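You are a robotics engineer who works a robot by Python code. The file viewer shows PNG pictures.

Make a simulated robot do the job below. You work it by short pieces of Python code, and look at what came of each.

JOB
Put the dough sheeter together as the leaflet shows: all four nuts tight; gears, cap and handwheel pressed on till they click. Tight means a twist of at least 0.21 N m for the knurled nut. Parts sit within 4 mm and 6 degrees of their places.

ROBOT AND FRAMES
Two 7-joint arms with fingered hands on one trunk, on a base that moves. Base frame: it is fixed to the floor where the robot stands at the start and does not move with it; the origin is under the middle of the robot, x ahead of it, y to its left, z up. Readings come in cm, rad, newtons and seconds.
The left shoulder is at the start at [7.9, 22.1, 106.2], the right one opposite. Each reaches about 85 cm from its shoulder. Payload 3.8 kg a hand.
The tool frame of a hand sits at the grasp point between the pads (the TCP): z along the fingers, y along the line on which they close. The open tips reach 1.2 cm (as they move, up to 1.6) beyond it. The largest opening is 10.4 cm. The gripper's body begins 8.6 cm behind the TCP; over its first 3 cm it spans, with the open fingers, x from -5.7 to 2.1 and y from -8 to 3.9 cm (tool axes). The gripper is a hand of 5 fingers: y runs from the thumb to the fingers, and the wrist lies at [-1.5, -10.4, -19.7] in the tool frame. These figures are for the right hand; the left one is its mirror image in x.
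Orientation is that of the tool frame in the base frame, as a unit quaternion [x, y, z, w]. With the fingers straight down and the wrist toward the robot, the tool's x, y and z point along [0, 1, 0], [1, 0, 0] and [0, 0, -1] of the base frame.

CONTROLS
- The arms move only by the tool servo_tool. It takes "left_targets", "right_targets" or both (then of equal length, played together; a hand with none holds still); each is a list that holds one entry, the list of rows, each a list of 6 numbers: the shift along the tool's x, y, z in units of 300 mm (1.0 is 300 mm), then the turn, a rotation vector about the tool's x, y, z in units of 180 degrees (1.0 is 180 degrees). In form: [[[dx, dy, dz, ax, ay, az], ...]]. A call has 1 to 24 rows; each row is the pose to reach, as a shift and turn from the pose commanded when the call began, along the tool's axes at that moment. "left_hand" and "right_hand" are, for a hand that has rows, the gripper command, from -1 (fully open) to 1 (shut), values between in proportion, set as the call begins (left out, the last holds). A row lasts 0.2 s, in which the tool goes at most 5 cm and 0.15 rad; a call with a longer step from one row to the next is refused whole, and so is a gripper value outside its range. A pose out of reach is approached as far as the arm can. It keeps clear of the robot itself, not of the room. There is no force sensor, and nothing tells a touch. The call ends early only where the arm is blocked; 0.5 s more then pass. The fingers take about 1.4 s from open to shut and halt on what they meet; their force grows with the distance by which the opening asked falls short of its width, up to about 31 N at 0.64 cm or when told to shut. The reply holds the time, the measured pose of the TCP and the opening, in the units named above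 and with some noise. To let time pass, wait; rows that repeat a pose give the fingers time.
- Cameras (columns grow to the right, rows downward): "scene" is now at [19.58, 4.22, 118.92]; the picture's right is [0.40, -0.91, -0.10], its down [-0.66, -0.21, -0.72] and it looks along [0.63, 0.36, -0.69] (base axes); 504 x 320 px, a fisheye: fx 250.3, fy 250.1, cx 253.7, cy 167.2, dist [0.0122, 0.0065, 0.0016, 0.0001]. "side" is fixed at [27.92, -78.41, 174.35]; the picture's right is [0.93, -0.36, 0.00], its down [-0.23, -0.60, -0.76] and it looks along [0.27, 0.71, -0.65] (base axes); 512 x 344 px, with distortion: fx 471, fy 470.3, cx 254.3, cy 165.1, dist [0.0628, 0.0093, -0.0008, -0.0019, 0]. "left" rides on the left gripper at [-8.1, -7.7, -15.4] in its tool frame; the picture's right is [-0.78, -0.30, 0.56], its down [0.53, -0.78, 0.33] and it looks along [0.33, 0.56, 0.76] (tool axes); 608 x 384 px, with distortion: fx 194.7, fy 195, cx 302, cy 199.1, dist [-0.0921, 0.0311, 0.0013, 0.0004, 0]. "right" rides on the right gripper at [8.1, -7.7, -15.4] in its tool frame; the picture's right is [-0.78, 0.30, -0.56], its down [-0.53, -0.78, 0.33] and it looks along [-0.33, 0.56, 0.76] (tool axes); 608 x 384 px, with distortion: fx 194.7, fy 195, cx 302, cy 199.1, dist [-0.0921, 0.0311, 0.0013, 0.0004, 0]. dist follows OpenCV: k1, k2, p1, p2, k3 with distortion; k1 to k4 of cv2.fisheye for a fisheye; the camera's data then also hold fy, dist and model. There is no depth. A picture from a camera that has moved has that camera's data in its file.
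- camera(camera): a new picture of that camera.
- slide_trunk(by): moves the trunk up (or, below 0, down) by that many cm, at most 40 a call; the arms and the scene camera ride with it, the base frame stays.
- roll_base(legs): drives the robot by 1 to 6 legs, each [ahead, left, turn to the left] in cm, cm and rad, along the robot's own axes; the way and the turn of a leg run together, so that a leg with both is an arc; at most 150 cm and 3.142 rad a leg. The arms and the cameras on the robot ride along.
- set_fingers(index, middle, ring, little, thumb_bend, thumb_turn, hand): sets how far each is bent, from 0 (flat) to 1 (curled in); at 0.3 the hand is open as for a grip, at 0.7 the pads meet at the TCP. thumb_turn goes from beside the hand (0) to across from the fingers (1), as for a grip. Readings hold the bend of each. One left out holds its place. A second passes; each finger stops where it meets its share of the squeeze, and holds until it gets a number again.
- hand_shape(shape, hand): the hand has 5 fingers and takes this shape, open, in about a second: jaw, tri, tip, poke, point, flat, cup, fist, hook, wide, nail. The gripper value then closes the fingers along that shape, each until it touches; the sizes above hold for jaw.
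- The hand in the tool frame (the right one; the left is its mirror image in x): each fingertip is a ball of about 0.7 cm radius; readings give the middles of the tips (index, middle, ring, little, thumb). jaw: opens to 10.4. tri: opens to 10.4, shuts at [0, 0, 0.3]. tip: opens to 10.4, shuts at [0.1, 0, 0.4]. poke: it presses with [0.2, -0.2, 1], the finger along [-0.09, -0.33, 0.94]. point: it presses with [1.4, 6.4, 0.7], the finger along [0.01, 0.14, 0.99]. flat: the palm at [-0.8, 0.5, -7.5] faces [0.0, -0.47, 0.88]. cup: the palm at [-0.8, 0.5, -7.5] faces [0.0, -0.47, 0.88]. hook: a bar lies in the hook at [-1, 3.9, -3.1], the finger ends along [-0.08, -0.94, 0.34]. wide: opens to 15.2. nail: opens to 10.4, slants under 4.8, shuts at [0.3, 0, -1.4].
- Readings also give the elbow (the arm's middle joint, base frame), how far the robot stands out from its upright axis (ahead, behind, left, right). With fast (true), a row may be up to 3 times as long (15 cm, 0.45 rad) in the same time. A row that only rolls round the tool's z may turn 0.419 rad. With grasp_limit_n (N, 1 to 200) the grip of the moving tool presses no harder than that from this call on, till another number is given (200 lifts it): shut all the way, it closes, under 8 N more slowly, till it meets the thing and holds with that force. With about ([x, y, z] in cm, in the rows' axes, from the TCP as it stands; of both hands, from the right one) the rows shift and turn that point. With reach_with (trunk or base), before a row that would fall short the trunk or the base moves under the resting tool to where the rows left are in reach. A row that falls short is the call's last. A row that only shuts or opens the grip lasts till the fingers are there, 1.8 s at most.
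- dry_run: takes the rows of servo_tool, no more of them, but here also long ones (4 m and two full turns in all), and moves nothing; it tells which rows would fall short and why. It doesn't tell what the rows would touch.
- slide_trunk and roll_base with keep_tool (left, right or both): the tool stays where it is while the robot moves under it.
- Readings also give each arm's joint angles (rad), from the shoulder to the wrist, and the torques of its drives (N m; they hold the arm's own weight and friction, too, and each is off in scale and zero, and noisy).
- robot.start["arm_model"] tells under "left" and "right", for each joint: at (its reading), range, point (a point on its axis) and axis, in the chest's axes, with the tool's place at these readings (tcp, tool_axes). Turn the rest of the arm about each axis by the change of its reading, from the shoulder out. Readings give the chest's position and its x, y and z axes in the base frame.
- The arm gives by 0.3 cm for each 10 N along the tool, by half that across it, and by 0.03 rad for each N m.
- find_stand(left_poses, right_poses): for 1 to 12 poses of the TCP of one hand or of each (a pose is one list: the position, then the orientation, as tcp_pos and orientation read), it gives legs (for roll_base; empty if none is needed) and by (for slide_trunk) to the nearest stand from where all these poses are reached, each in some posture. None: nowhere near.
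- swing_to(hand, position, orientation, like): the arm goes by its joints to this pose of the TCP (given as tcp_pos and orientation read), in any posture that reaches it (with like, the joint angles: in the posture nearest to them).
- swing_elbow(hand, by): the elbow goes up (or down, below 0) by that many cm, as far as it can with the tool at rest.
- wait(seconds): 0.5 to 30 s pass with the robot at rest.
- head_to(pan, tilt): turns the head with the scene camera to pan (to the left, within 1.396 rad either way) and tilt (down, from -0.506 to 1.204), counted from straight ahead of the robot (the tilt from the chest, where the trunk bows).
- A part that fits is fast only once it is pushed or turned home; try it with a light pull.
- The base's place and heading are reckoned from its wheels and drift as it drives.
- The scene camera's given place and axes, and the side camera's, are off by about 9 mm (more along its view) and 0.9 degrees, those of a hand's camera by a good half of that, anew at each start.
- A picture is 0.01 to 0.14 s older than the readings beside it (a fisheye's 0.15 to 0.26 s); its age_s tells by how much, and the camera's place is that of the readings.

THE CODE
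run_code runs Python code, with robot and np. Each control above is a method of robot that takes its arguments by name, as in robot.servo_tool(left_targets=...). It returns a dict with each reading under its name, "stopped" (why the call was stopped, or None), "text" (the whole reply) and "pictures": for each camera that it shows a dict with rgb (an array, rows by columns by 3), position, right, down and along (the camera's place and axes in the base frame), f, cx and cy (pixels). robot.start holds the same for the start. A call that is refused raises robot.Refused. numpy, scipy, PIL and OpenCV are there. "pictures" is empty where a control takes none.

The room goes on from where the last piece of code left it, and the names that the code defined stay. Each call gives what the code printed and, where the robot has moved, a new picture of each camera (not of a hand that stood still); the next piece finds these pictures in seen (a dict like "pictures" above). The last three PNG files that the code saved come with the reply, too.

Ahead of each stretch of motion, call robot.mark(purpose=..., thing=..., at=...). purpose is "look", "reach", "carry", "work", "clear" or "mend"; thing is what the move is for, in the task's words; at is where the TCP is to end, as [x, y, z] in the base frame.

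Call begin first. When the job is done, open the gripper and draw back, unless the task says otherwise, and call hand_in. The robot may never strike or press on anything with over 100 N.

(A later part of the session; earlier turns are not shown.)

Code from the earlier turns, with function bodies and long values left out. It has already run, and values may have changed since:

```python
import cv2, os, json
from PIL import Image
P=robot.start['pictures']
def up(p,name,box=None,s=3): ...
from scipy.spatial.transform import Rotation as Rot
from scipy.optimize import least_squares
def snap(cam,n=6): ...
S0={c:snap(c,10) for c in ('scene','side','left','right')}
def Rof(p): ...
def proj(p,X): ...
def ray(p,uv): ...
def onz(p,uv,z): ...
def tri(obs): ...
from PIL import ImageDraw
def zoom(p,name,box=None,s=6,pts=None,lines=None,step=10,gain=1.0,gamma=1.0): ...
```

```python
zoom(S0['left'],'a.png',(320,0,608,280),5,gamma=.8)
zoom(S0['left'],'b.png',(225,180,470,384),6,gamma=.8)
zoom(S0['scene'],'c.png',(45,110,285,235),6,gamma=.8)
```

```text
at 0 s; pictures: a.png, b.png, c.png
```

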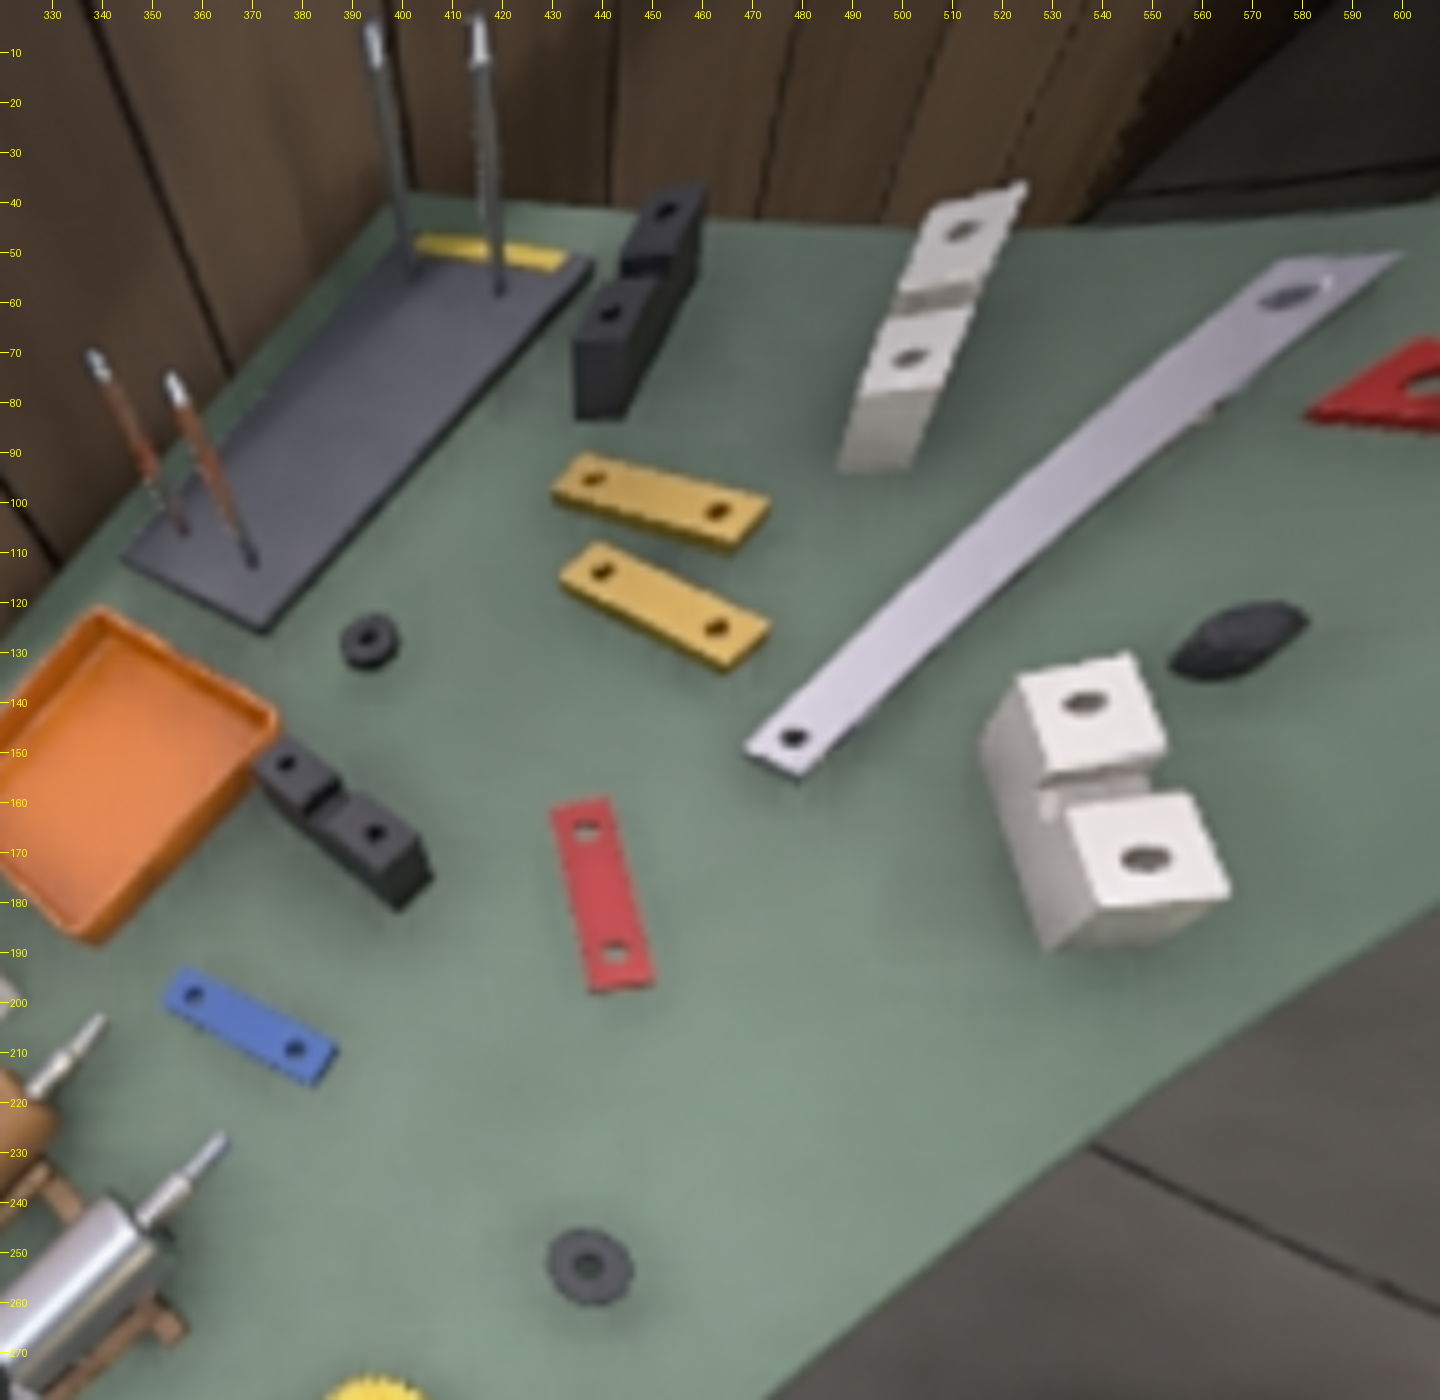

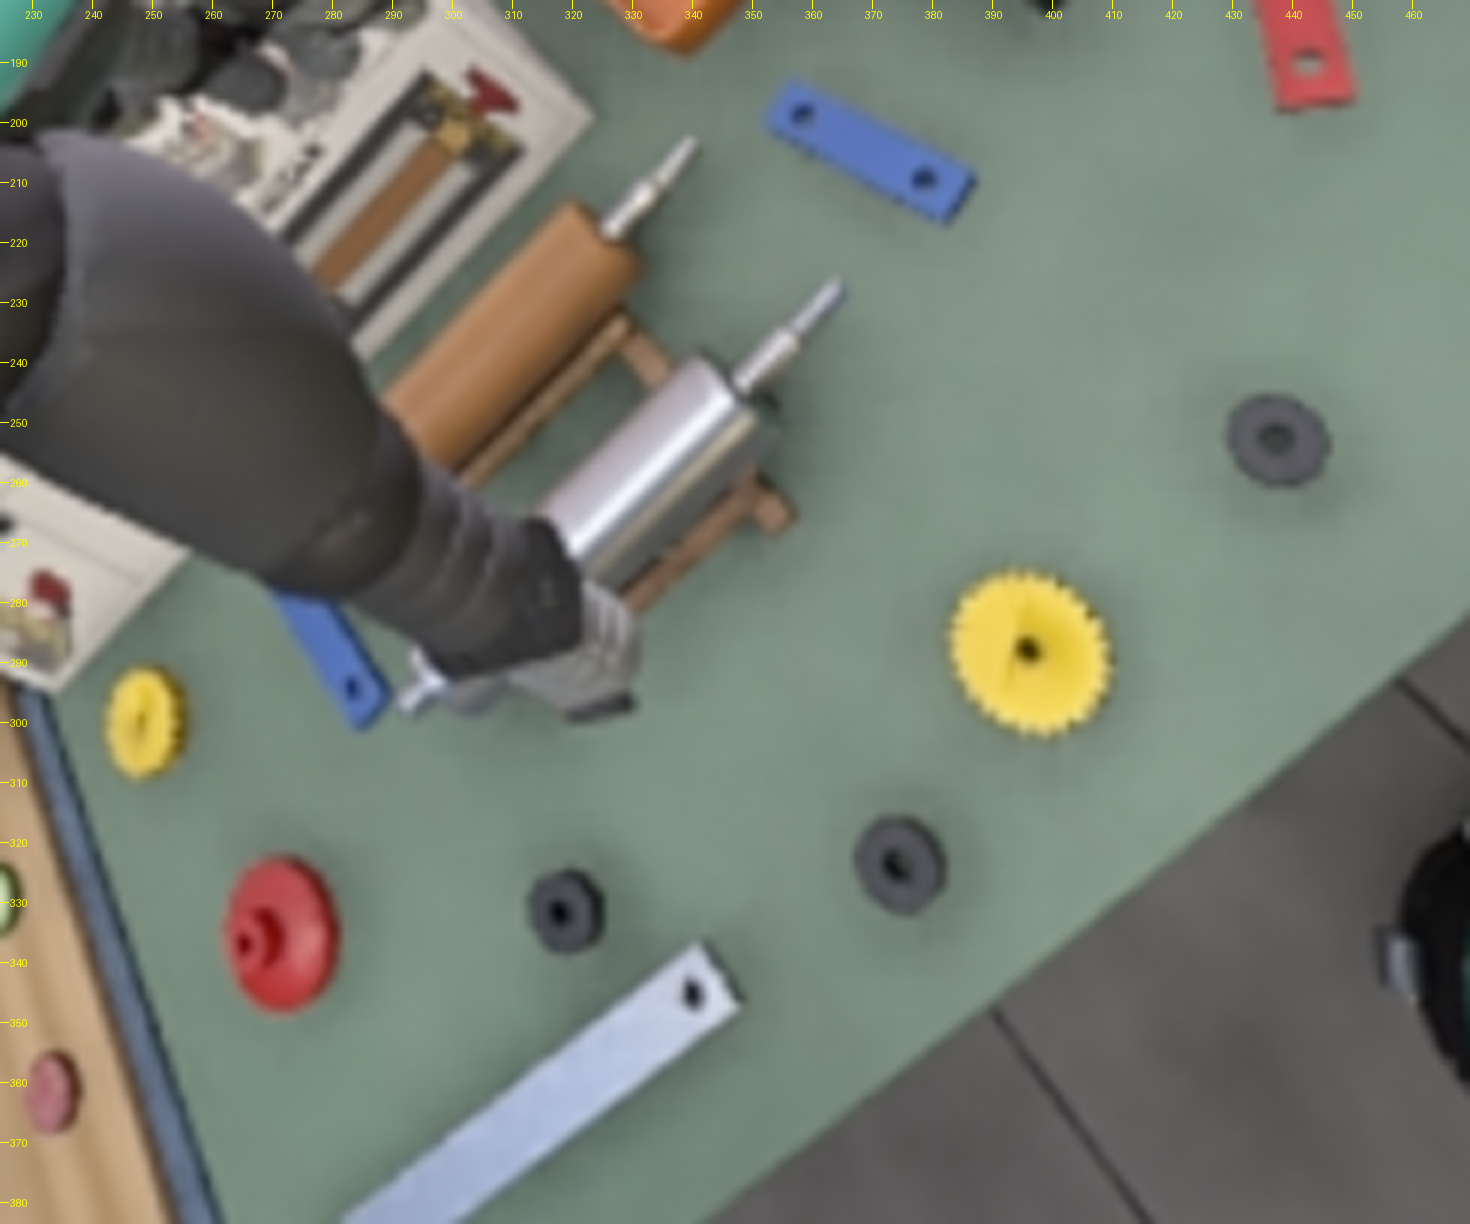

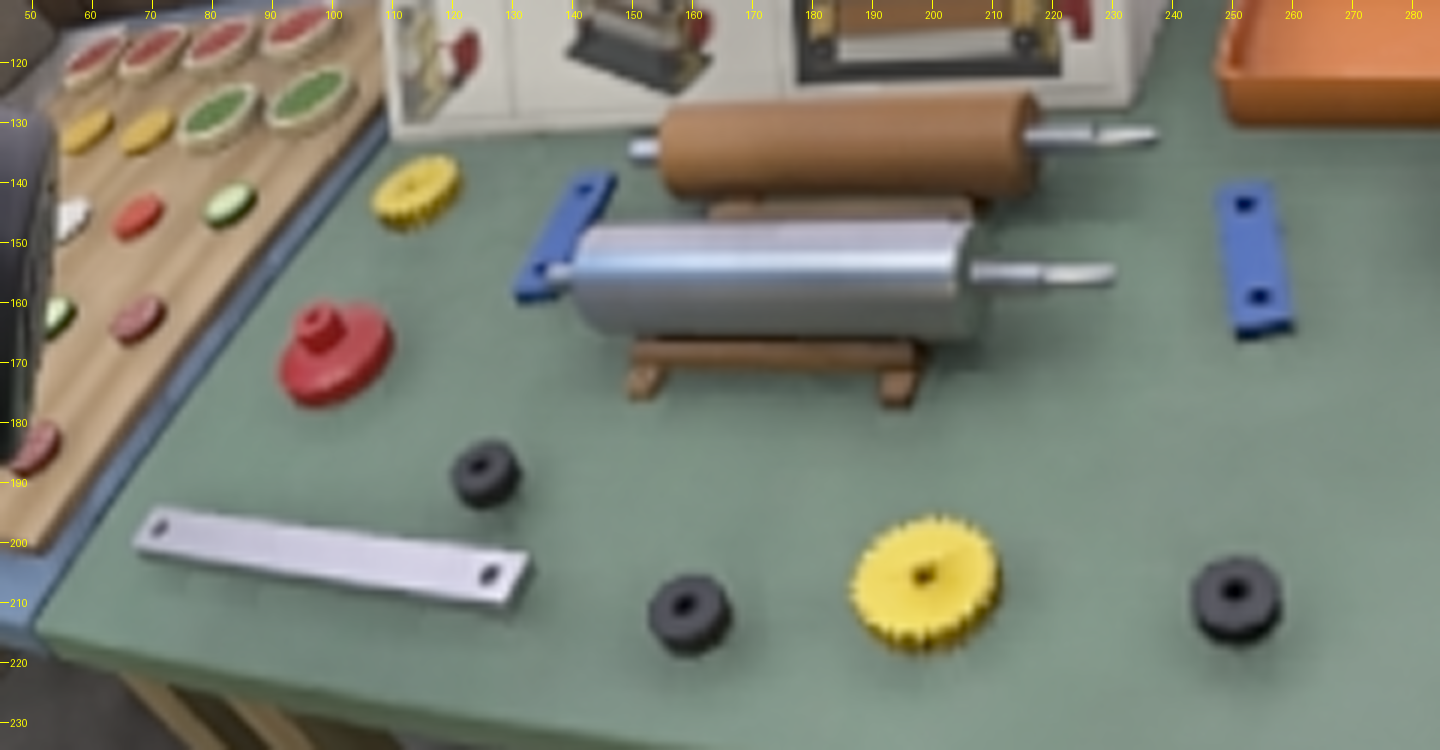

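```python
zoom(S0['side'],'a.png',(80,80,230,215),8,gamma=.8)
```

```text
at 0 s; pictures: a.png
```

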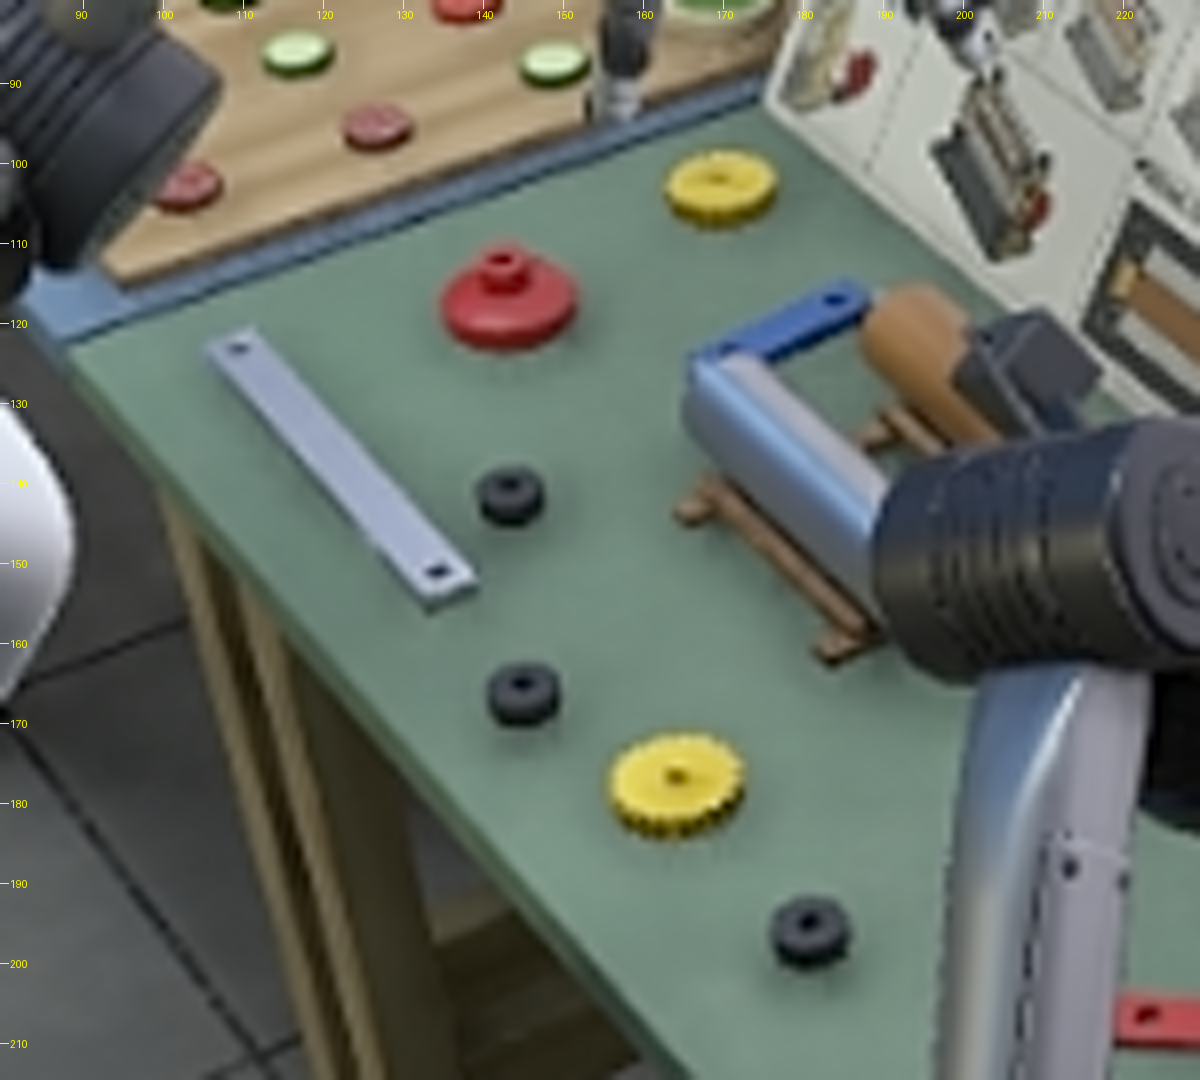

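```python
def cv(box,s,d): return {k:((v[0]+.5)/s-.5+box[0],(v[1]+.5)/s-.5+box[1]) for k,v in d.items()}
O={}
O['right']=cv((30,10),5,dict(K1a=(197,507),K1b=(322,404),R1a=(184,839),R1b=(405,773),N4=(648,516),Y1a=(722,821),Y1b=(783,713),Y2a=(873,789),Y2b=(903,686),K2a=(1049,637),K2b=(1159,657),W2a=(1001,853),W2b=(1122,848),B1a=(590,915),B1b=(1077,1046),W1a=(393,1168),W1b=(600,1070),R2b=(1002,1132),R2a=(957,1267),tFL=(769,122),tBL=(821,52),tFR=(1226,401),tBR=(1243,325),fFL=(748,398),fBL=(790,326),fFR=(1123,578),bFL=(653,408),TFR=(1090,1403),TBR=(1250,497),cap=(757,1143)))
O['scene']=cv((230,45),6,dict(K1a=(393,557),K1b=(404,471),R1a=(464,830),R1b=(564,740),N4=(602,491),Y1a=(826,699),Y1b=(811,603),Y2a=(923,638),Y2b=(885,550),K2a=(993,440),K2b=(1091,426),W2a=(1094,626),W2b=(1190,592),B1a=(775,807),B1b=(1257,811),W1a=(810,992),W1b=(912,881),R2b=(1241,910),R2a=(1279,1046),tFL=(618,108),tBL=(598,70),tFR=(1035,143),tBR=(994,96),fFL=(601,386),fBL=(588,329),fFR=(986,401),fBR=(948,342),bFL=(541,425),bBL=(523,303),TFR=(1469,1161),N3=(125,981),U1a=(149,686),U1b=(135,594),cap=(1046,957)))
O['scene'].update(cv((45,110),6,dict(G1=(924,574),N2=(684,604),N1=(478,466),B2b=(489,575),B2a=(160,528),H=(316,314),G2=(414,186),U2a=(540,269),U2b=(584,189),stip=(1115,274),wtip=(1158,134),LBR=(1132,104),LBL=(393,141),TFL=(35,624))))
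O['side']=cv((200,120),6,dict(R1a=(140,521),Y1a=(425,627),Y1b=(530,579),Y2a=(560,655),Y2b=(652,596),K2a=(791,574),K2b=(910,629),W2a=(604,714),W2b=(731,766),B1a=(292,644),B1b=(578,929),W1b=(214,695),R2a=(332,1014),R2b=(454,950),tFL=(703,140),tBL=(790,94),tFR=(1016,359),tBR=(1107,306),fFL=(683,355),fBL=(766,309),fFR=(975,581),fBR=(1066,527),bFL=(596,354),bFR=(975,648),bBR=(1153,535),bBL=(773,262),TFR=(345,1214),TBR=(1287,570),cap=(271,821)))
O['side'].update(cv((80,80),8,dict(G1=(676,776),N2=(522,684),N1=(510,485),N3=(808,922),B2b=(437,571),B2a=(238,348),H=(503,260),G2=(718,180),U2b=(834,300),U2a=(729,348),LBL=(762,104),TFL=(68,345))))
O['left']=cv((320,0),5,dict(K1a=(375,833),K1b=(286,764),R1a=(615,950),R1b=(586,828),N4=(367,637),Y1a=(716,628),Y1b=(602,572),Y2a=(718,511),Y2b=(594,479),K2a=(610,314),K2b=(666,210),W2a=(910,358),W2b=(962,231),B1a=(794,738),B1b=(1287,297),W1a=(1145,858),W1b=(1084,703),tFL=(172,373),tBL=(94,351),tFR=(478,15),tBR=(373,22),fFL=(253,565),fBL=(184,532),fFR=(500,292),fBR=(412,277),N3=(588,1265),U1a=(295,1049),U1b=(194,995),bBL=(121,555),bFL=(262,626),bFR=(594,257)))
O['left'].update(cv((225,180),6,dict(G1=(1028,650),N2=(896,864),N1=(560,912),B2b=(692,993),H=(244,943),G2=(141,720),U2a=(352,688),stip=(838,282),wtip=(692,141),LBR=(594,118),LBL=(55,695))))
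O['scene'].update(cv((95,10),8,dict(LTL=(98,262),LTR=(1087,62))))
O['side'].update(cv((165,5),8,dict(LTL=(317,80),LTR=(922,440))))
O['left'].update(cv((0,0),2.6,dict(LTR=(598,316))))
def corr(p,c):
    q=dict(p); R=Rof(p); R2=R@Rot.from_rotvec(c[3:6]).as_matrix()
    q['position']=p['position']+R@c[:3]; q['right'],q['down'],q['along']=R2.T; return q
names=sorted({k for c in O for k in O[c] if sum(k in O[d] for d in O)>=2})
cams=['scene','side','left','right']
X0=np.array([tri([(S0[c],O[c][k]) for c in cams if k in O[c]])[0] for k in names])
ix={k:i for i,k in enumerate(names)}
def res(x):
    C=x[:24].reshape(4,6); X=x[24:].reshape(-1,3); r=[]
    for i,c in enumerate(cams):
        q=corr(S0[c],C[i]); ks=[k for k in O[c] if k in ix]
        r.append(((proj(q,X[[ix[k] for k in ks]])-np.array([O[c][k] for k in ks]))/0.3).ravel())
        s=1 if i<2 else .55
        r.append(C[i,:3]/(.55*s)); r.append(C[i,3:]/(np.radians(.55)*s))
    z=lambda k:X[ix[k],2]
    for g in (['R1a','R1b','R2a','R2b'],['TFR','TBR','TFL'],['N1','N2','N3','N4'],['B1a','B1b','B2a','B2b'],['K1a','K1b','K2a','K2b'],['W1a','W1b','W2a','W2b'],['Y1a','Y1b','Y2a','Y2b']):
        zz=np.array([z(k) for k in g]); r.append((zz-zz.mean())/0.05)
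    return np.concatenate(r)
sol=least_squares(res,np.r_[np.zeros(24),X0.ravel()],loss='soft_l1')
C0=dict(zip(cams,sol.x[:24].reshape(4,6))); PT=dict(zip(names,sol.x[24:].reshape(-1,3)))
for c in cams:
    q=corr(S0[c],C0[c]); e=np.array([proj(q,PT[k])[0]-O[c][k] for k in O[c] if k in ix])
    print(c,C0[c][:3],np.degrees(C0[c][3:]),'rms',np.sqrt((e**2).mean()))
for k in names: print(k,PT[k].round(2),end=' | ')
print()
for k in ('K1','K2','W1','W2','R1','R2','Y1','Y2','U1','U2','B1','B2'):
    d=PT[k+'b']-PT[k+'a']; print(k,(PT[k+'b']+PT[k+'a'])/2,np.linalg.norm(d).round(2),np.degrees(np.arctan2(d[1],d[0])).round(1))
```

```text
scene [ 0.468 -0.259  0.218] [0.413 0.231 0.313] rms 0.22834936045890103
side [ 0.201 -0.215 -0.143] [0.349 0.151 0.037] rms 0.13230640443648276
left [0.305 0.318 0.257] [-0.857  0.061  0.299] rms 0.1440478928381408
right [ 0.09  -0.077 -0.5  ] [-0.318 -0.063 -0.246] rms 0.1758836768540275
B1a [56.99  1.05 82.86] | B1b [ 62.28 -17.17  82.85] | B2a [29.78 62.42 82.86] | B2b [34.8  44.13 82.85] | G1 [40.75 28.43 83.16] | G2 [51.67 68.04 83.02] | H [41.09 61.76 85.21] | K1a [61.35 15.89 86.72] | K1b [66.81 17.02 86.71] | K2a [77.28 -6.06 86.71] | K2b [ 80.36 -10.74  86.74] | LBL [55.2  75.08 82.19] | LBR [66.95 34.54 82.32] | LTL [ 69.63  78.98 108.49] | LTR [ 81.19  38.65 108.47] | N1 [38.42 47.9  83.48] | N2 [36.51 35.29 83.49] | N3 [43.32 18.71 83.49] | N4 [72.54 10.02 83.49] | R1a [53.2  10.98 82.57] | R1b [58.32  8.68 82.57] | R2a [ 51.87 -17.15  82.54] | R2b [ 57.41 -16.15  82.57] | TBR [101.11  -9.69  81.8 ] | TFL [23.15 66.67 81.79] | TFR [ 49.45 -24.8   81.78] | U1a [56.4  23.67 82.77] | U1b [61.34 26.4  82.72] | U2a [48.99 55.21 82.73] | U2b [54.03 56.96 82.99] | W1a [47.   -0.57 86.02] | W1b [51.94 -3.18 86.03] | W2a [66.66 -9.87 86.02]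 | W2b [ 70.25 -14.16  86.02] | Y1a [62.75 -0.21 83.07] | Y1b [68.27  0.83 83.07] | Y2a [67.56 -3.86 83.08] | Y2b [72.86 -2.07 83.08] | bBL [88.76 16.65 83.23] | bFL [77.38 13.41 83.3 ] | bFR [ 84.3  -10.21  83.49] | cap [52.53 -8.39 83.53] | fBL [86.51 13.09 83.56] | fBR [92.09 -5.13 83.41] | fFL [81.19 11.56 83.46] | fFR [86.46 -6.74 83.5 ] | stip [53.88 27.99 84.84] | tBL [86.2  13.05 96.84] | tBR [91.49 -5.07 96.83] | tFL [80.86 11.48 96.85] | tFR [86.2  -6.61 96.75] | wtip [61.96 30.38 84.91] | 
K1 [64.083 16.458 86.717] 5.58 11.7
K2 [78.824 -8.402 86.724] 5.6 -56.6
W1 [49.469 -1.878 86.023] 5.58 -27.9
W2 [ 68.458 -12.012  86.019] 5.59 -50.1
R1 [55.76   9.831 82.569] 5.61 -24.2
R2 [ 54.64  -16.652  82.555] 5.63 10.3
Y1 [65.51   0.311 83.072] 5.62 10.7
Y2 [70.213 -2.968 83.077] 5.6 18.7
U1 [58.869 25.032 82.743] 5.65 28.9
U2 [51.51  56.085 82.86 ] 5.34 19.2
B1 [59.636 -8.06  82.855] 18.98 -73.8
B2 [32.294 53.275 82.855] 18.96 -74.6
at 0 s; pictures: none, as the robot has not moved
```

```python
Q={c:corr(S0[c],C0[c]) for c in cams}
ang=np.radians(16.04); TU=np.array([np.cos(ang),np.sin(ang),0]); TV=np.array([-np.sin(ang),np.cos(ang),0]); T0=np.array([49.45,-24.8,0])
def tt(X): X=np.array(X)-T0; return np.stack([X@TU,X@TV,X[...,2]],-1)
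def ft(x): x=np.array(x,float); return T0+x[...,0:1]*TU+x[...,1:2]*TV+x[...,2:3]*np.array([0,0,1.])
for k in names: print(k,tt(PT[k]).round(2),end=' | ')
print()
zoom(S0['right'],'a.png',(0,180,420,384),3.6,gamma=.6,step=20)
zoom(S0['scene'],'b.png',(0,150,504,320),3,gamma=.6,step=20)
zoom(S0['side'],'c.png',(0,0,512,344),3,gamma=.6,step=20)
```

```text
B1a [14.39 22.76 82.86] | B1b [14.44  3.79 82.85] | B2a [ 5.2  89.26 82.86] | B2b [ 4.97 70.3  82.85] | G1 [ 6.35 53.56 83.16] | G2 [27.78 88.61 83.02] | H [15.88 85.5  85.21] | K1a [22.68 35.82 86.72] | K1b [28.24 35.4  86.71] | K2a [31.93 10.32 86.71] | K2b [33.6   4.97 86.74] | LBL [33.12 94.4  82.19] | LBR [33.22 52.19 82.32] | LTL [ 48.07  94.16 108.49] | LTR [ 48.03  52.21 108.47] | N1 [ 9.49 72.91 83.48] | N2 [ 4.16 61.33 83.49] | N3 [ 6.13 43.51 83.49] | N4 [31.81 27.09 83.49] | R1a [13.49 33.35 82.57] | R1b [17.77 29.73 82.57] | R2a [ 4.44  6.68 82.54] | R2b [10.04  6.11 82.57] | TBR [53.82  0.25 81.8 ] | TFL [ 0.   95.18 81.79] | TFR [-0.   -0.   81.78] | U1a [20.07 44.66 82.77] | U1b [25.57 45.92 82.72] | U2a [21.66 77.02 82.73] | U2b [26.99 77.31 82.99] | W1a [ 4.34 23.96 86.02] | W1b [ 8.36 20.09 86.03] | W2a [20.67  9.59 86.02] | W2b [22.93  4.48 86.02] | Y1a [19.58 19.96 83.07] | Y1b [25.17 19.43 83.07] | Y2a [23.19 15.12 83.08] | Y2b [28.78 15.38 83.08] | bBL [49.23 28.98 83.23] | bFL [37.4 29.  83.3] | bFR [37.53  4.39 83.49] | cap [ 7.49 14.93 83.53] | fBL [46.09 26.18 83.56] | fBR [46.41  7.12 83.41] | fFL [40.55 26.17 83.46] | fFR [40.56  7.13 83.5 ] | stip [18.84 49.51 84.84] | tBL [45.78 26.22 96.84] | tBR [45.86  7.34 96.83] | tFL [40.21 26.19 96.85] | tFR [40.34  7.33 96.75] | wtip [27.27 49.57 84.91] |
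at 0 s; pictures: a.png, b.png, c.png
```

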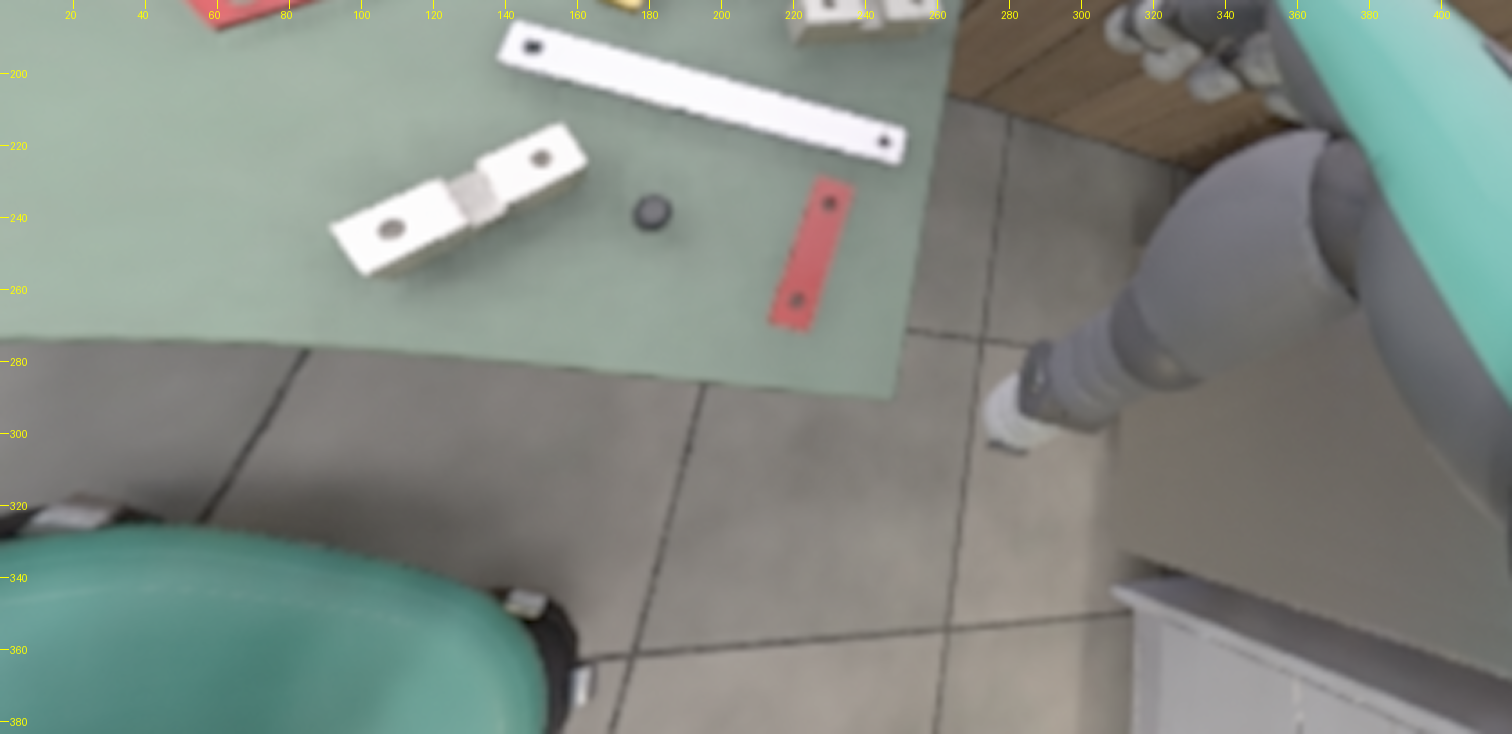

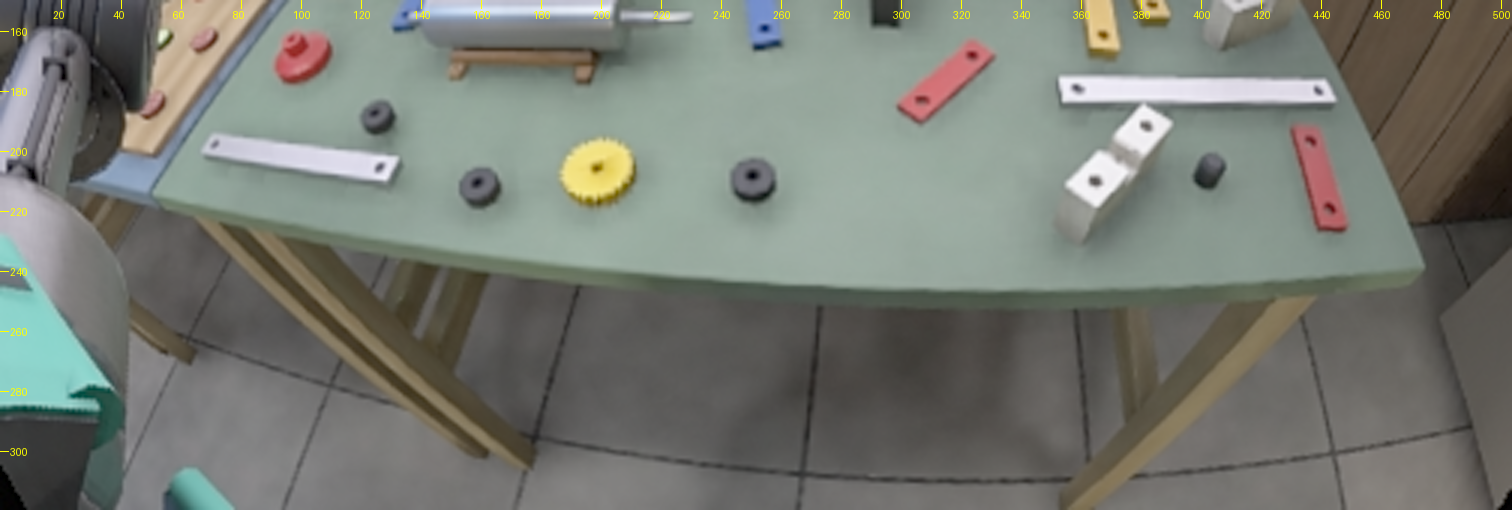

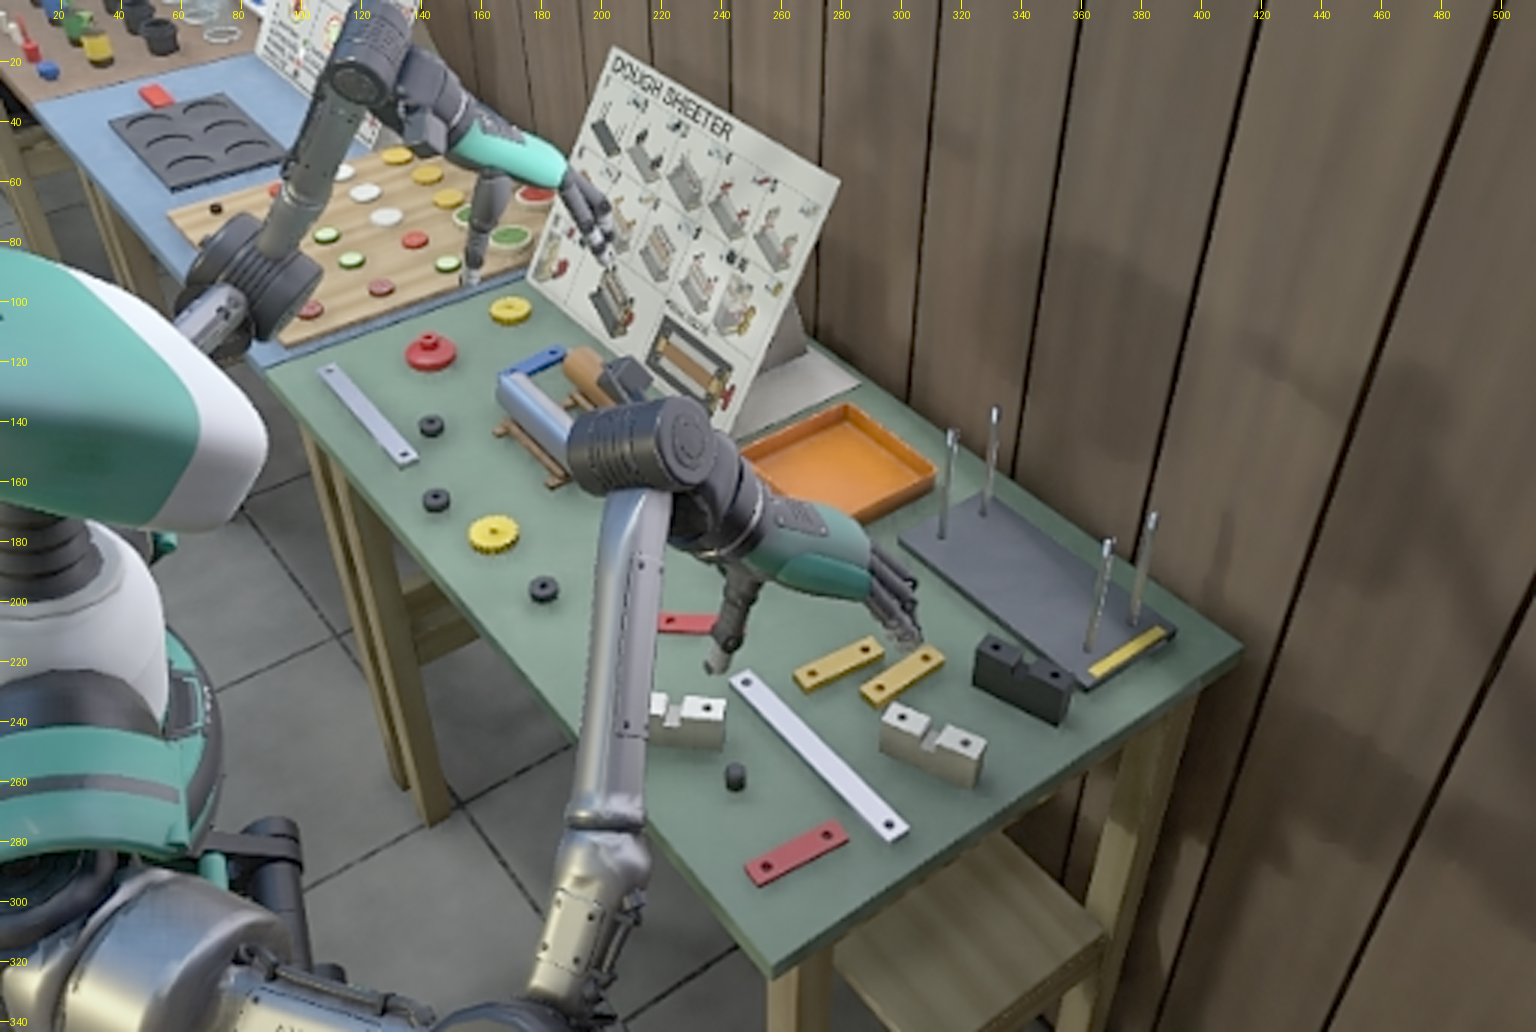

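```python
R_,L_,S_,D_=Q['right'],Q['left'],Q['scene'],Q['side']
print('wall/floor',tt(onz(R_,[(264,206),(300,216),(333,227)],0)))
print('wall/floor scene',tt(onz(S_,[(470,224),(500,222)],0)))
print('legs',tt(onz(S_,[(355,319),(176,305),(160,301)],0)))
print('cabinet',tt(onz(R_,[(309,333),(311,300)],0)))
for z in (5,15,25,35):
    print(z,'base R',onz(R_,[(20,318),(50,325),(100,330),(146,345),(163,370)],z)[:,:2].round(0).tolist(),' L',onz(L_,[(456,340),(473,316),(530,296),(598,286)],z)[:,:2].round(0).tolist())
# wall grooves: planes through cameras
def plane(p,a,b):
    n=np.cross(ray(p,a)[0],ray(p,b)[0]); n/=np.linalg.norm(n); return n,n@p['position']
gs=[plane(D_,(303,130),(306,30)),plane(D_,(338,157),(353,40)),plane(D_,(382,190),(414,30))]
gc=[plane(S_,(260.3,92),(252,2)),plane(S_,(310.6,92),(310.3,2)),plane(S_,(359.5,93),(367,2)),plane(S_,(403,100),(420,2))]
for a in gs:
    for b in gc:
        A=np.array([a[0][:2],b[0][:2]]); xy=np.linalg.solve(A,[a[1]-a[0][2]*90,b[1]-b[0][2]*90]); print(tt(np.r_[xy,90]).round(1),end=' ')
    print()
# block sizes
c=lambda box,s,X,Y:((X+.5)/s-.5+box[0],(Y+.5)/s-.5+box[1])
W=onz(R_,[c((30,10),5,*q) for q in [(307,1165),(356,1234),(667,1073),(631,1019),(463,1097),(511,1074)]],86.02); print('W1 top',np.linalg.norm(W[0]-W[1]),np.linalg.norm(W[1]-W[2]),np.linalg.norm(W[4]-W[5]))
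def hz(p,uv,X):
    v=ray(p,uv)[0]; d=X[:2]-p['position'][:2]; t=d@v[:2]/(v[:2]@v[:2]); return (p['position']+v*t)
K=onz(R_,[c((30,10),5,*q) for q in [(107,515),(217,559),(391,407),(310,361)]],86.72); print('K1 top',np.linalg.norm(K[0]-K[1]),np.linalg.norm(K[1]-K[2]))
print('K1 bottom',hz(R_,c((30,10),5,270,642),K[1]),hz(R_,c((30,10),5,419,493),K[2]))
W2=onz(D_,[c((200,120),6,*q) for q in [(563,718),(752,795),(774,762),(585,683)]],86.02); print(np.linalg.norm(W2[0]-W2[1]),np.linalg.norm(W2[1]-W2[2]),hz(D_,c((200,120),6,745,857),W2[1]),hz(D_,c((200,120),6,559,780),W2[0]))
Y=onz(D_,[c((200,120),6,*q) for q in [(386,628),(412,657),(569,582),(543,551)]],83.07); print('Y',np.linalg.norm(Y[0]-Y[1]),np.linalg.norm(Y[1]-Y[2]),hz(D_,c((200,120),6,412,669),Y[1]))
B=onz(R_,[c((30,10),5,*q) for q in [(540,931),(566,877),(1110,1029),(1101,1080)]],82.86); print('B',np.linalg.norm(B[0]-B[1]),np.linalg.norm(B[1]-B[2]))
Rr=onz(R_,[c((30,10),5,*q) for q in [(92,832),(152,889),(468,785),(433,737)]],82.56); print('R',np.linalg.norm(Rr[0]-Rr[1]),np.linalg.norm(Rr[1]-Rr[2]))
print('base',tt(onz(D_,[c((200,120),6,*q) for q in [(596,354),(975,648),(1153,535),(773,262)]],83.4)), hz(D_,c((200,120),6,974,665),PT['bFR']))
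print('tray',tt(onz(S_,[c((230,45),6,*q) for q in [(106,466),(464,466),(455,297),(150,299)]],84.7)))
```

```text
wall/floor [[ 55.182 -30.312  -0.   ]
 [ 56.084 -61.501  -0.   ]
 [ 55.322 -96.669   0.   ]]
wall/floor scene [[  55.405  -79.784    0.   ]
 [  54.839 -108.605   -0.   ]]
legs [[ 5.041  4.696  0.   ]
 [ 4.337 90.3   -0.   ]
 [ 4.523 99.557 -0.   ]]
cabinet [[-24.986 -76.397  -0.   ]
 [ -4.252 -76.603   0.   ]]
5 base R [[20.0, 22.0], [20.0, 14.0], [21.0, 0.0], [20.0, -18.0], [13.0, -30.0]]  L [[14.0, 29.0], [20.0, 17.0], [22.0, -5.0], [21.0, -22.0]]
15 base R [[23.0, 19.0], [22.0, 12.0], [23.0, -1.0], [22.0, -17.0], [16.0, -28.0]]  L [[16.0, 28.0], [22.0, 18.0], [23.0, -3.0], [22.0, -18.0]]
25 base R [[25.0, 17.0], [24.0, 10.0], [25.0, -1.0], [24.0, -17.0], [19.0, -26.0]]  L [[18.0, 28.0], [24.0, 18.0], [25.0, -0.0], [24.0, -15.0]]
35 base R [[27.0, 14.0], [26.0, 8.0], [27.0, -2.0], [26.0, -16.0], [21.0, -25.0]]  L [[20.0, 27.0], [25.0, 18.0], [26.0, 2.0], [26.0, -11.0]]
[54.7 47.2 90. ] [40.5 31.6 90. ] [30.8 21.  90. ] [23.8 13.5 90. ] 
[78.1 50.6 90. ] [55.  30.6 90. ] [40.7 18.2 90. ] [31.   9.9 90. ] 
[119.6  56.8  90. ] [78.9 29.  90. ] [56.5 13.8 90. ] [42.4  4.1 90. ] 
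W1 top 2.368707470927753 8.534523820320008 1.3067732354372372
K1 top 2.1571646835125056 8.15989393340656
K1 bottom [60.16  14.477 82.337] [68.179 16.055 82.389]
8.325005420419089 2.0238758629971962 [ 70.421 -15.853  82.156] [65.011 -9.471 82.13 ]
Y 2.0333502804205703 8.42595293170917 [61.537 -1.657 82.302]
B 2.2245112505316906 21.471909908730126
R 2.1968138160806974 8.18946456618387
base [[37.261 28.863 83.4  ]
 [37.679  4.466 83.4  ]
 [49.211  4.45  83.4  ]
 [49.06  28.804 83.4  ]] [ 84.405 -10.295  82.528]
tray [[31.769 47.815 84.7  ]
 [31.686 32.912 84.7  ]
 [46.962 32.716 84.7  ]
 [47.166 47.934 84.7  ]]
at 0 s; pictures: none, as the robot has not moved
```

```python
def onplane(p,uv,n,d):
    v=ray(p,uv); n=np.array(n,float); return p['position']+v*((d-p['position']@n)/(v@n))[:,None]
for y in (5,0,-8):
    print(y,onplane(D_,[(73,250),(100,276),(101,320),(88,150),(75,290)],[0,1,0],y).round(0).tolist())
print('shelf',tt(onplane(D_,[(367,310),(335,276),(278,320),(292,343)],TV,T0@TV+4)).round(0))
zs=tt(onplane(D_,[(367,310)],TV,T0@TV+4))[0,2]
print(tt(onz(D_,[(367,310),(335,276),(278,320),(292,343),(340,335)],zs)).round(0))
print(tt(onz(S_,[(371,254),(382,254),(376,285)],zs)).round(0))
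print('left torso',[onz(L_,[(531,352),(531,372),(607,351)],z).round(0).tolist() for z in (40,60,80)])
AM=robot.start['arm_model']
def fk(side,q,full=False):
    m=AM[side]; R=np.eye(3); t=np.zeros(3); ax=[];pt=[]
    for i in range(7):
        a=np.array(m['axis'][i]); a=a/np.linalg.norm(a); p=np.array(m['point'][i])
        ax.append(R@a); pt.append(R@p+t)
        Ri=Rot.from_rotvec(a*(q[i]-m['at'][i])).as_matrix()
        t=t+R@(p-Ri@p); R=R@Ri
    U,_,Vt=np.linalg.svd(np.array(m['tool_axes']).T)
    P=R@np.array(m['tcp'])+t; RR=R@U@Vt
    return (P,RR,np.array(ax),np.array(pt)) if full else (P,RR)
def ik(side,P,R,q0,it=80):
    q=np.array(q0,float); rg=np.array(AM[side]['range']); mid=rg.mean(1); hw=(rg[:,1]-rg[:,0])/2
    for k in range(it):
        p,r,ax,pt=fk(side,q,True)
        e=np.r_[(P-p)/25,Rot.from_matrix(R@r.T).as_rotvec()]
        J=np.vstack([np.cross(ax,p-pt).T/25,ax.T])
        Ji=J.T@np.linalg.inv(J@J.T+1e-3*np.eye(6))
        g=-((q-mid)/hw)**5*0.15*(k<it-15)
        dq=Ji@e+(np.eye(7)-Ji@J)@g
        dq*=min(1,0.3/np.abs(dq).max()); q=np.clip(q+dq,rg[:,0],rg[:,1])
    p,r,ax,pt=fk(side,q,True)
    return q,np.linalg.norm(P-p),np.linalg.norm(Rot.from_matrix(R@r.T).as_rotvec()),pt
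zoom(S0['side'],'a.png',(0,150,150,344),5,gamma=.6)
zoom(S0['scene'],'b.png',(130,0,220,75),12,gamma=.5)
```

```text
5 [[15.0, 5.0, 88.0], [18.0, 5.0, 76.0], [15.0, 5.0, 58.0], [24.0, 5.0, 115.0], [12.0, 5.0, 73.0]]
0 [[15.0, 0.0, 93.0], [19.0, 0.0, 82.0], [16.0, 0.0, 65.0], [24.0, 0.0, 118.0], [13.0, 0.0, 79.0]]
-8 [[17.0, -8.0, 101.0], [20.0, -8.0, 91.0], [17.0, -8.0, 76.0], [25.0, -8.0, 124.0], [14.0, -8.0, 89.0]]
shelf [[49.  4. 36.]
 [29.  4. 70.]
 [10.  4. 68.]
 [16.  4. 51.]]
[[49.  4. 36.]
 [51. 20. 36.]
 [23. 19. 36.]
 [22. 10. 36.]
 [36.  3. 36.]]
[[21.  6. 36.]
 [21.  2. 36.]
 [ 9.  6. 36.]]
left torso [[[16.0, 12.0, 40.0], [13.0, 15.0, 40.0], [16.0, 0.0, 40.0]], [[22.0, 14.0, 60.0], [19.0, 17.0, 60.0], [21.0, 5.0, 60.0]], [[27.0, 16.0, 80.0], [25.0, 18.0, 80.0], [27.0, 10.0, 80.0]]]
at 0 s; pictures: a.png, b.png
```

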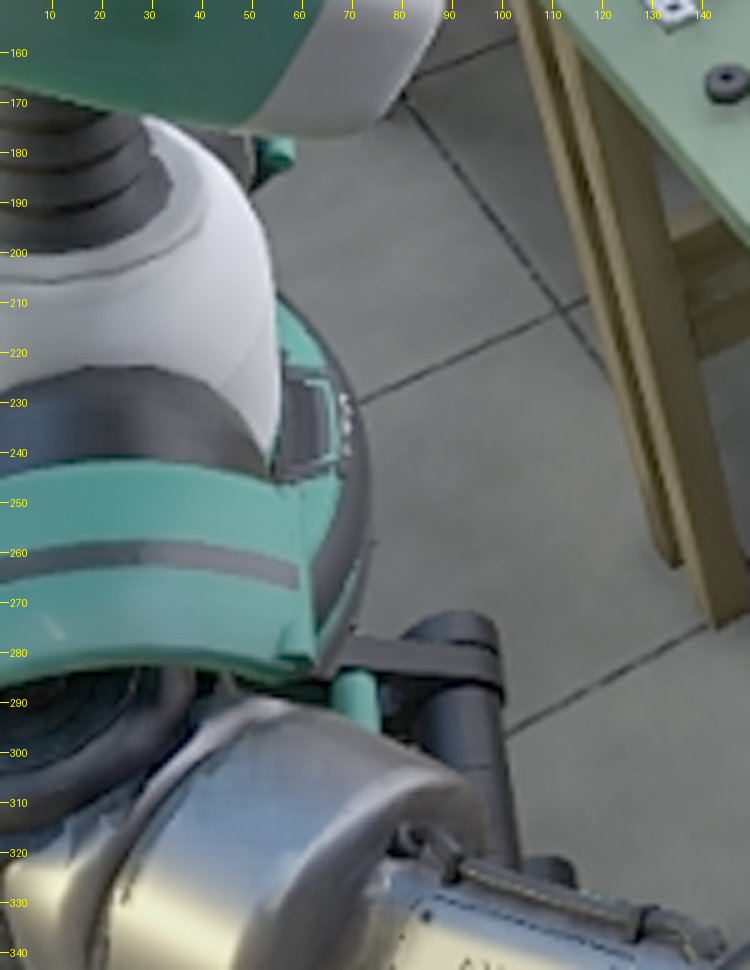

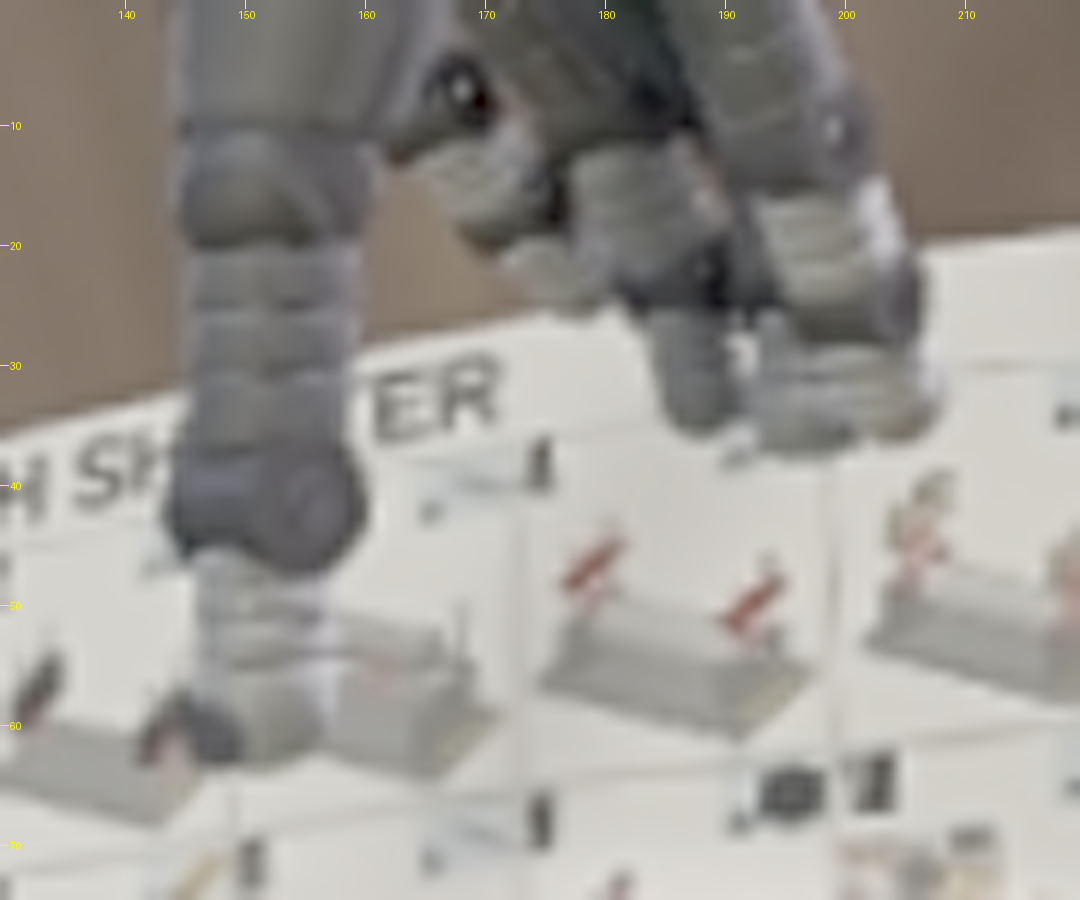

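```python
robot.mark(purpose='look',thing='gap between my trunk and the table',at=[53.5,-18.6,108.4])
r=robot.head_to(pan=0.0,tilt=1.2)
print(r['text'])
s1=snap('scene',3); print({k:v for k,v in s1.items() if k in('position','right','down','along')})
zoom(s1,'a.png',None,3,gamma=.6,step=20)
```

```text
t: 1.4
left_tcp_pos: [47.72, 29.01, 111.22]
left_orientation: [0.708, 0.707, 0.001, -0.001]
left_gripper_width: 10.38
left_shape: jaw
left_bend: [0.3, 0.3, 0.3, 0.3, 0.3, 0.97]
left_fingertips: [[-0.6, 5.77, 0.22], [1.07, 5.84, 0.3], [2.85, 6.0, 0.03], [4.29, 5.71, -1.9], [0.01, -5.92, 0.22]]
left_joint angles: [1.585, 1.014, -0.452, 1.967, 1.276, -2.011, 0.641]
left_joint torques: [10.71, 1.82, 4.54, -1.0, -0.46, 0.58, -0.06]
left_elbow: [24.54, 45.93, 105.05]
right_tcp_pos: [53.5, -18.65, 108.42]
right_orientation: [0.707, 0.707, 0.0, 0.0]
right_gripper_width: 10.36
right_shape: jaw
right_bend: [0.3, 0.3, 0.3, 0.3, 0.3, 0.97]
right_fingertips: [[0.54, 5.79, 0.33], [-1.09, 5.92, 0.4], [-2.77, 5.95, 0.03], [-4.25, 5.73, -1.94], [-0.03, -5.94, 0.18]]
right_joint angles: [1.81, 0.831, -0.888, 1.878, -1.936, 1.843, -2.293]
right_joint torques: [15.56, 0.63, 8.3, -1.14, -0.43, -0.59, -0.04]
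right_elbow: [29.4, -42.11, 108.01]
trunk travel left (down, up): [-15.0, 30.6]
robot x, y, heading: [-0.06, 0.32, 0.002]
stands out: [61.2, 31.9, 54.2, 50.0]
chest position: [4.03, 0.07, 107.21]
chest axes: [[0.97, 0.0, -0.243], [0.0, 1.0, 0.0], [0.243, 0.0, 0.97]]
head pan, tilt: [0.0, 1.201]
{'position': array([ 15.19,   0.01, 114.3 ]), 'right': array([-0., -1.,  0.]), 'down': array([-0.992,  0.   , -0.125]), 'along': array([ 0.125, -0.   , -0.992])}
at 1 s; pictures: scene, side, a.png
```

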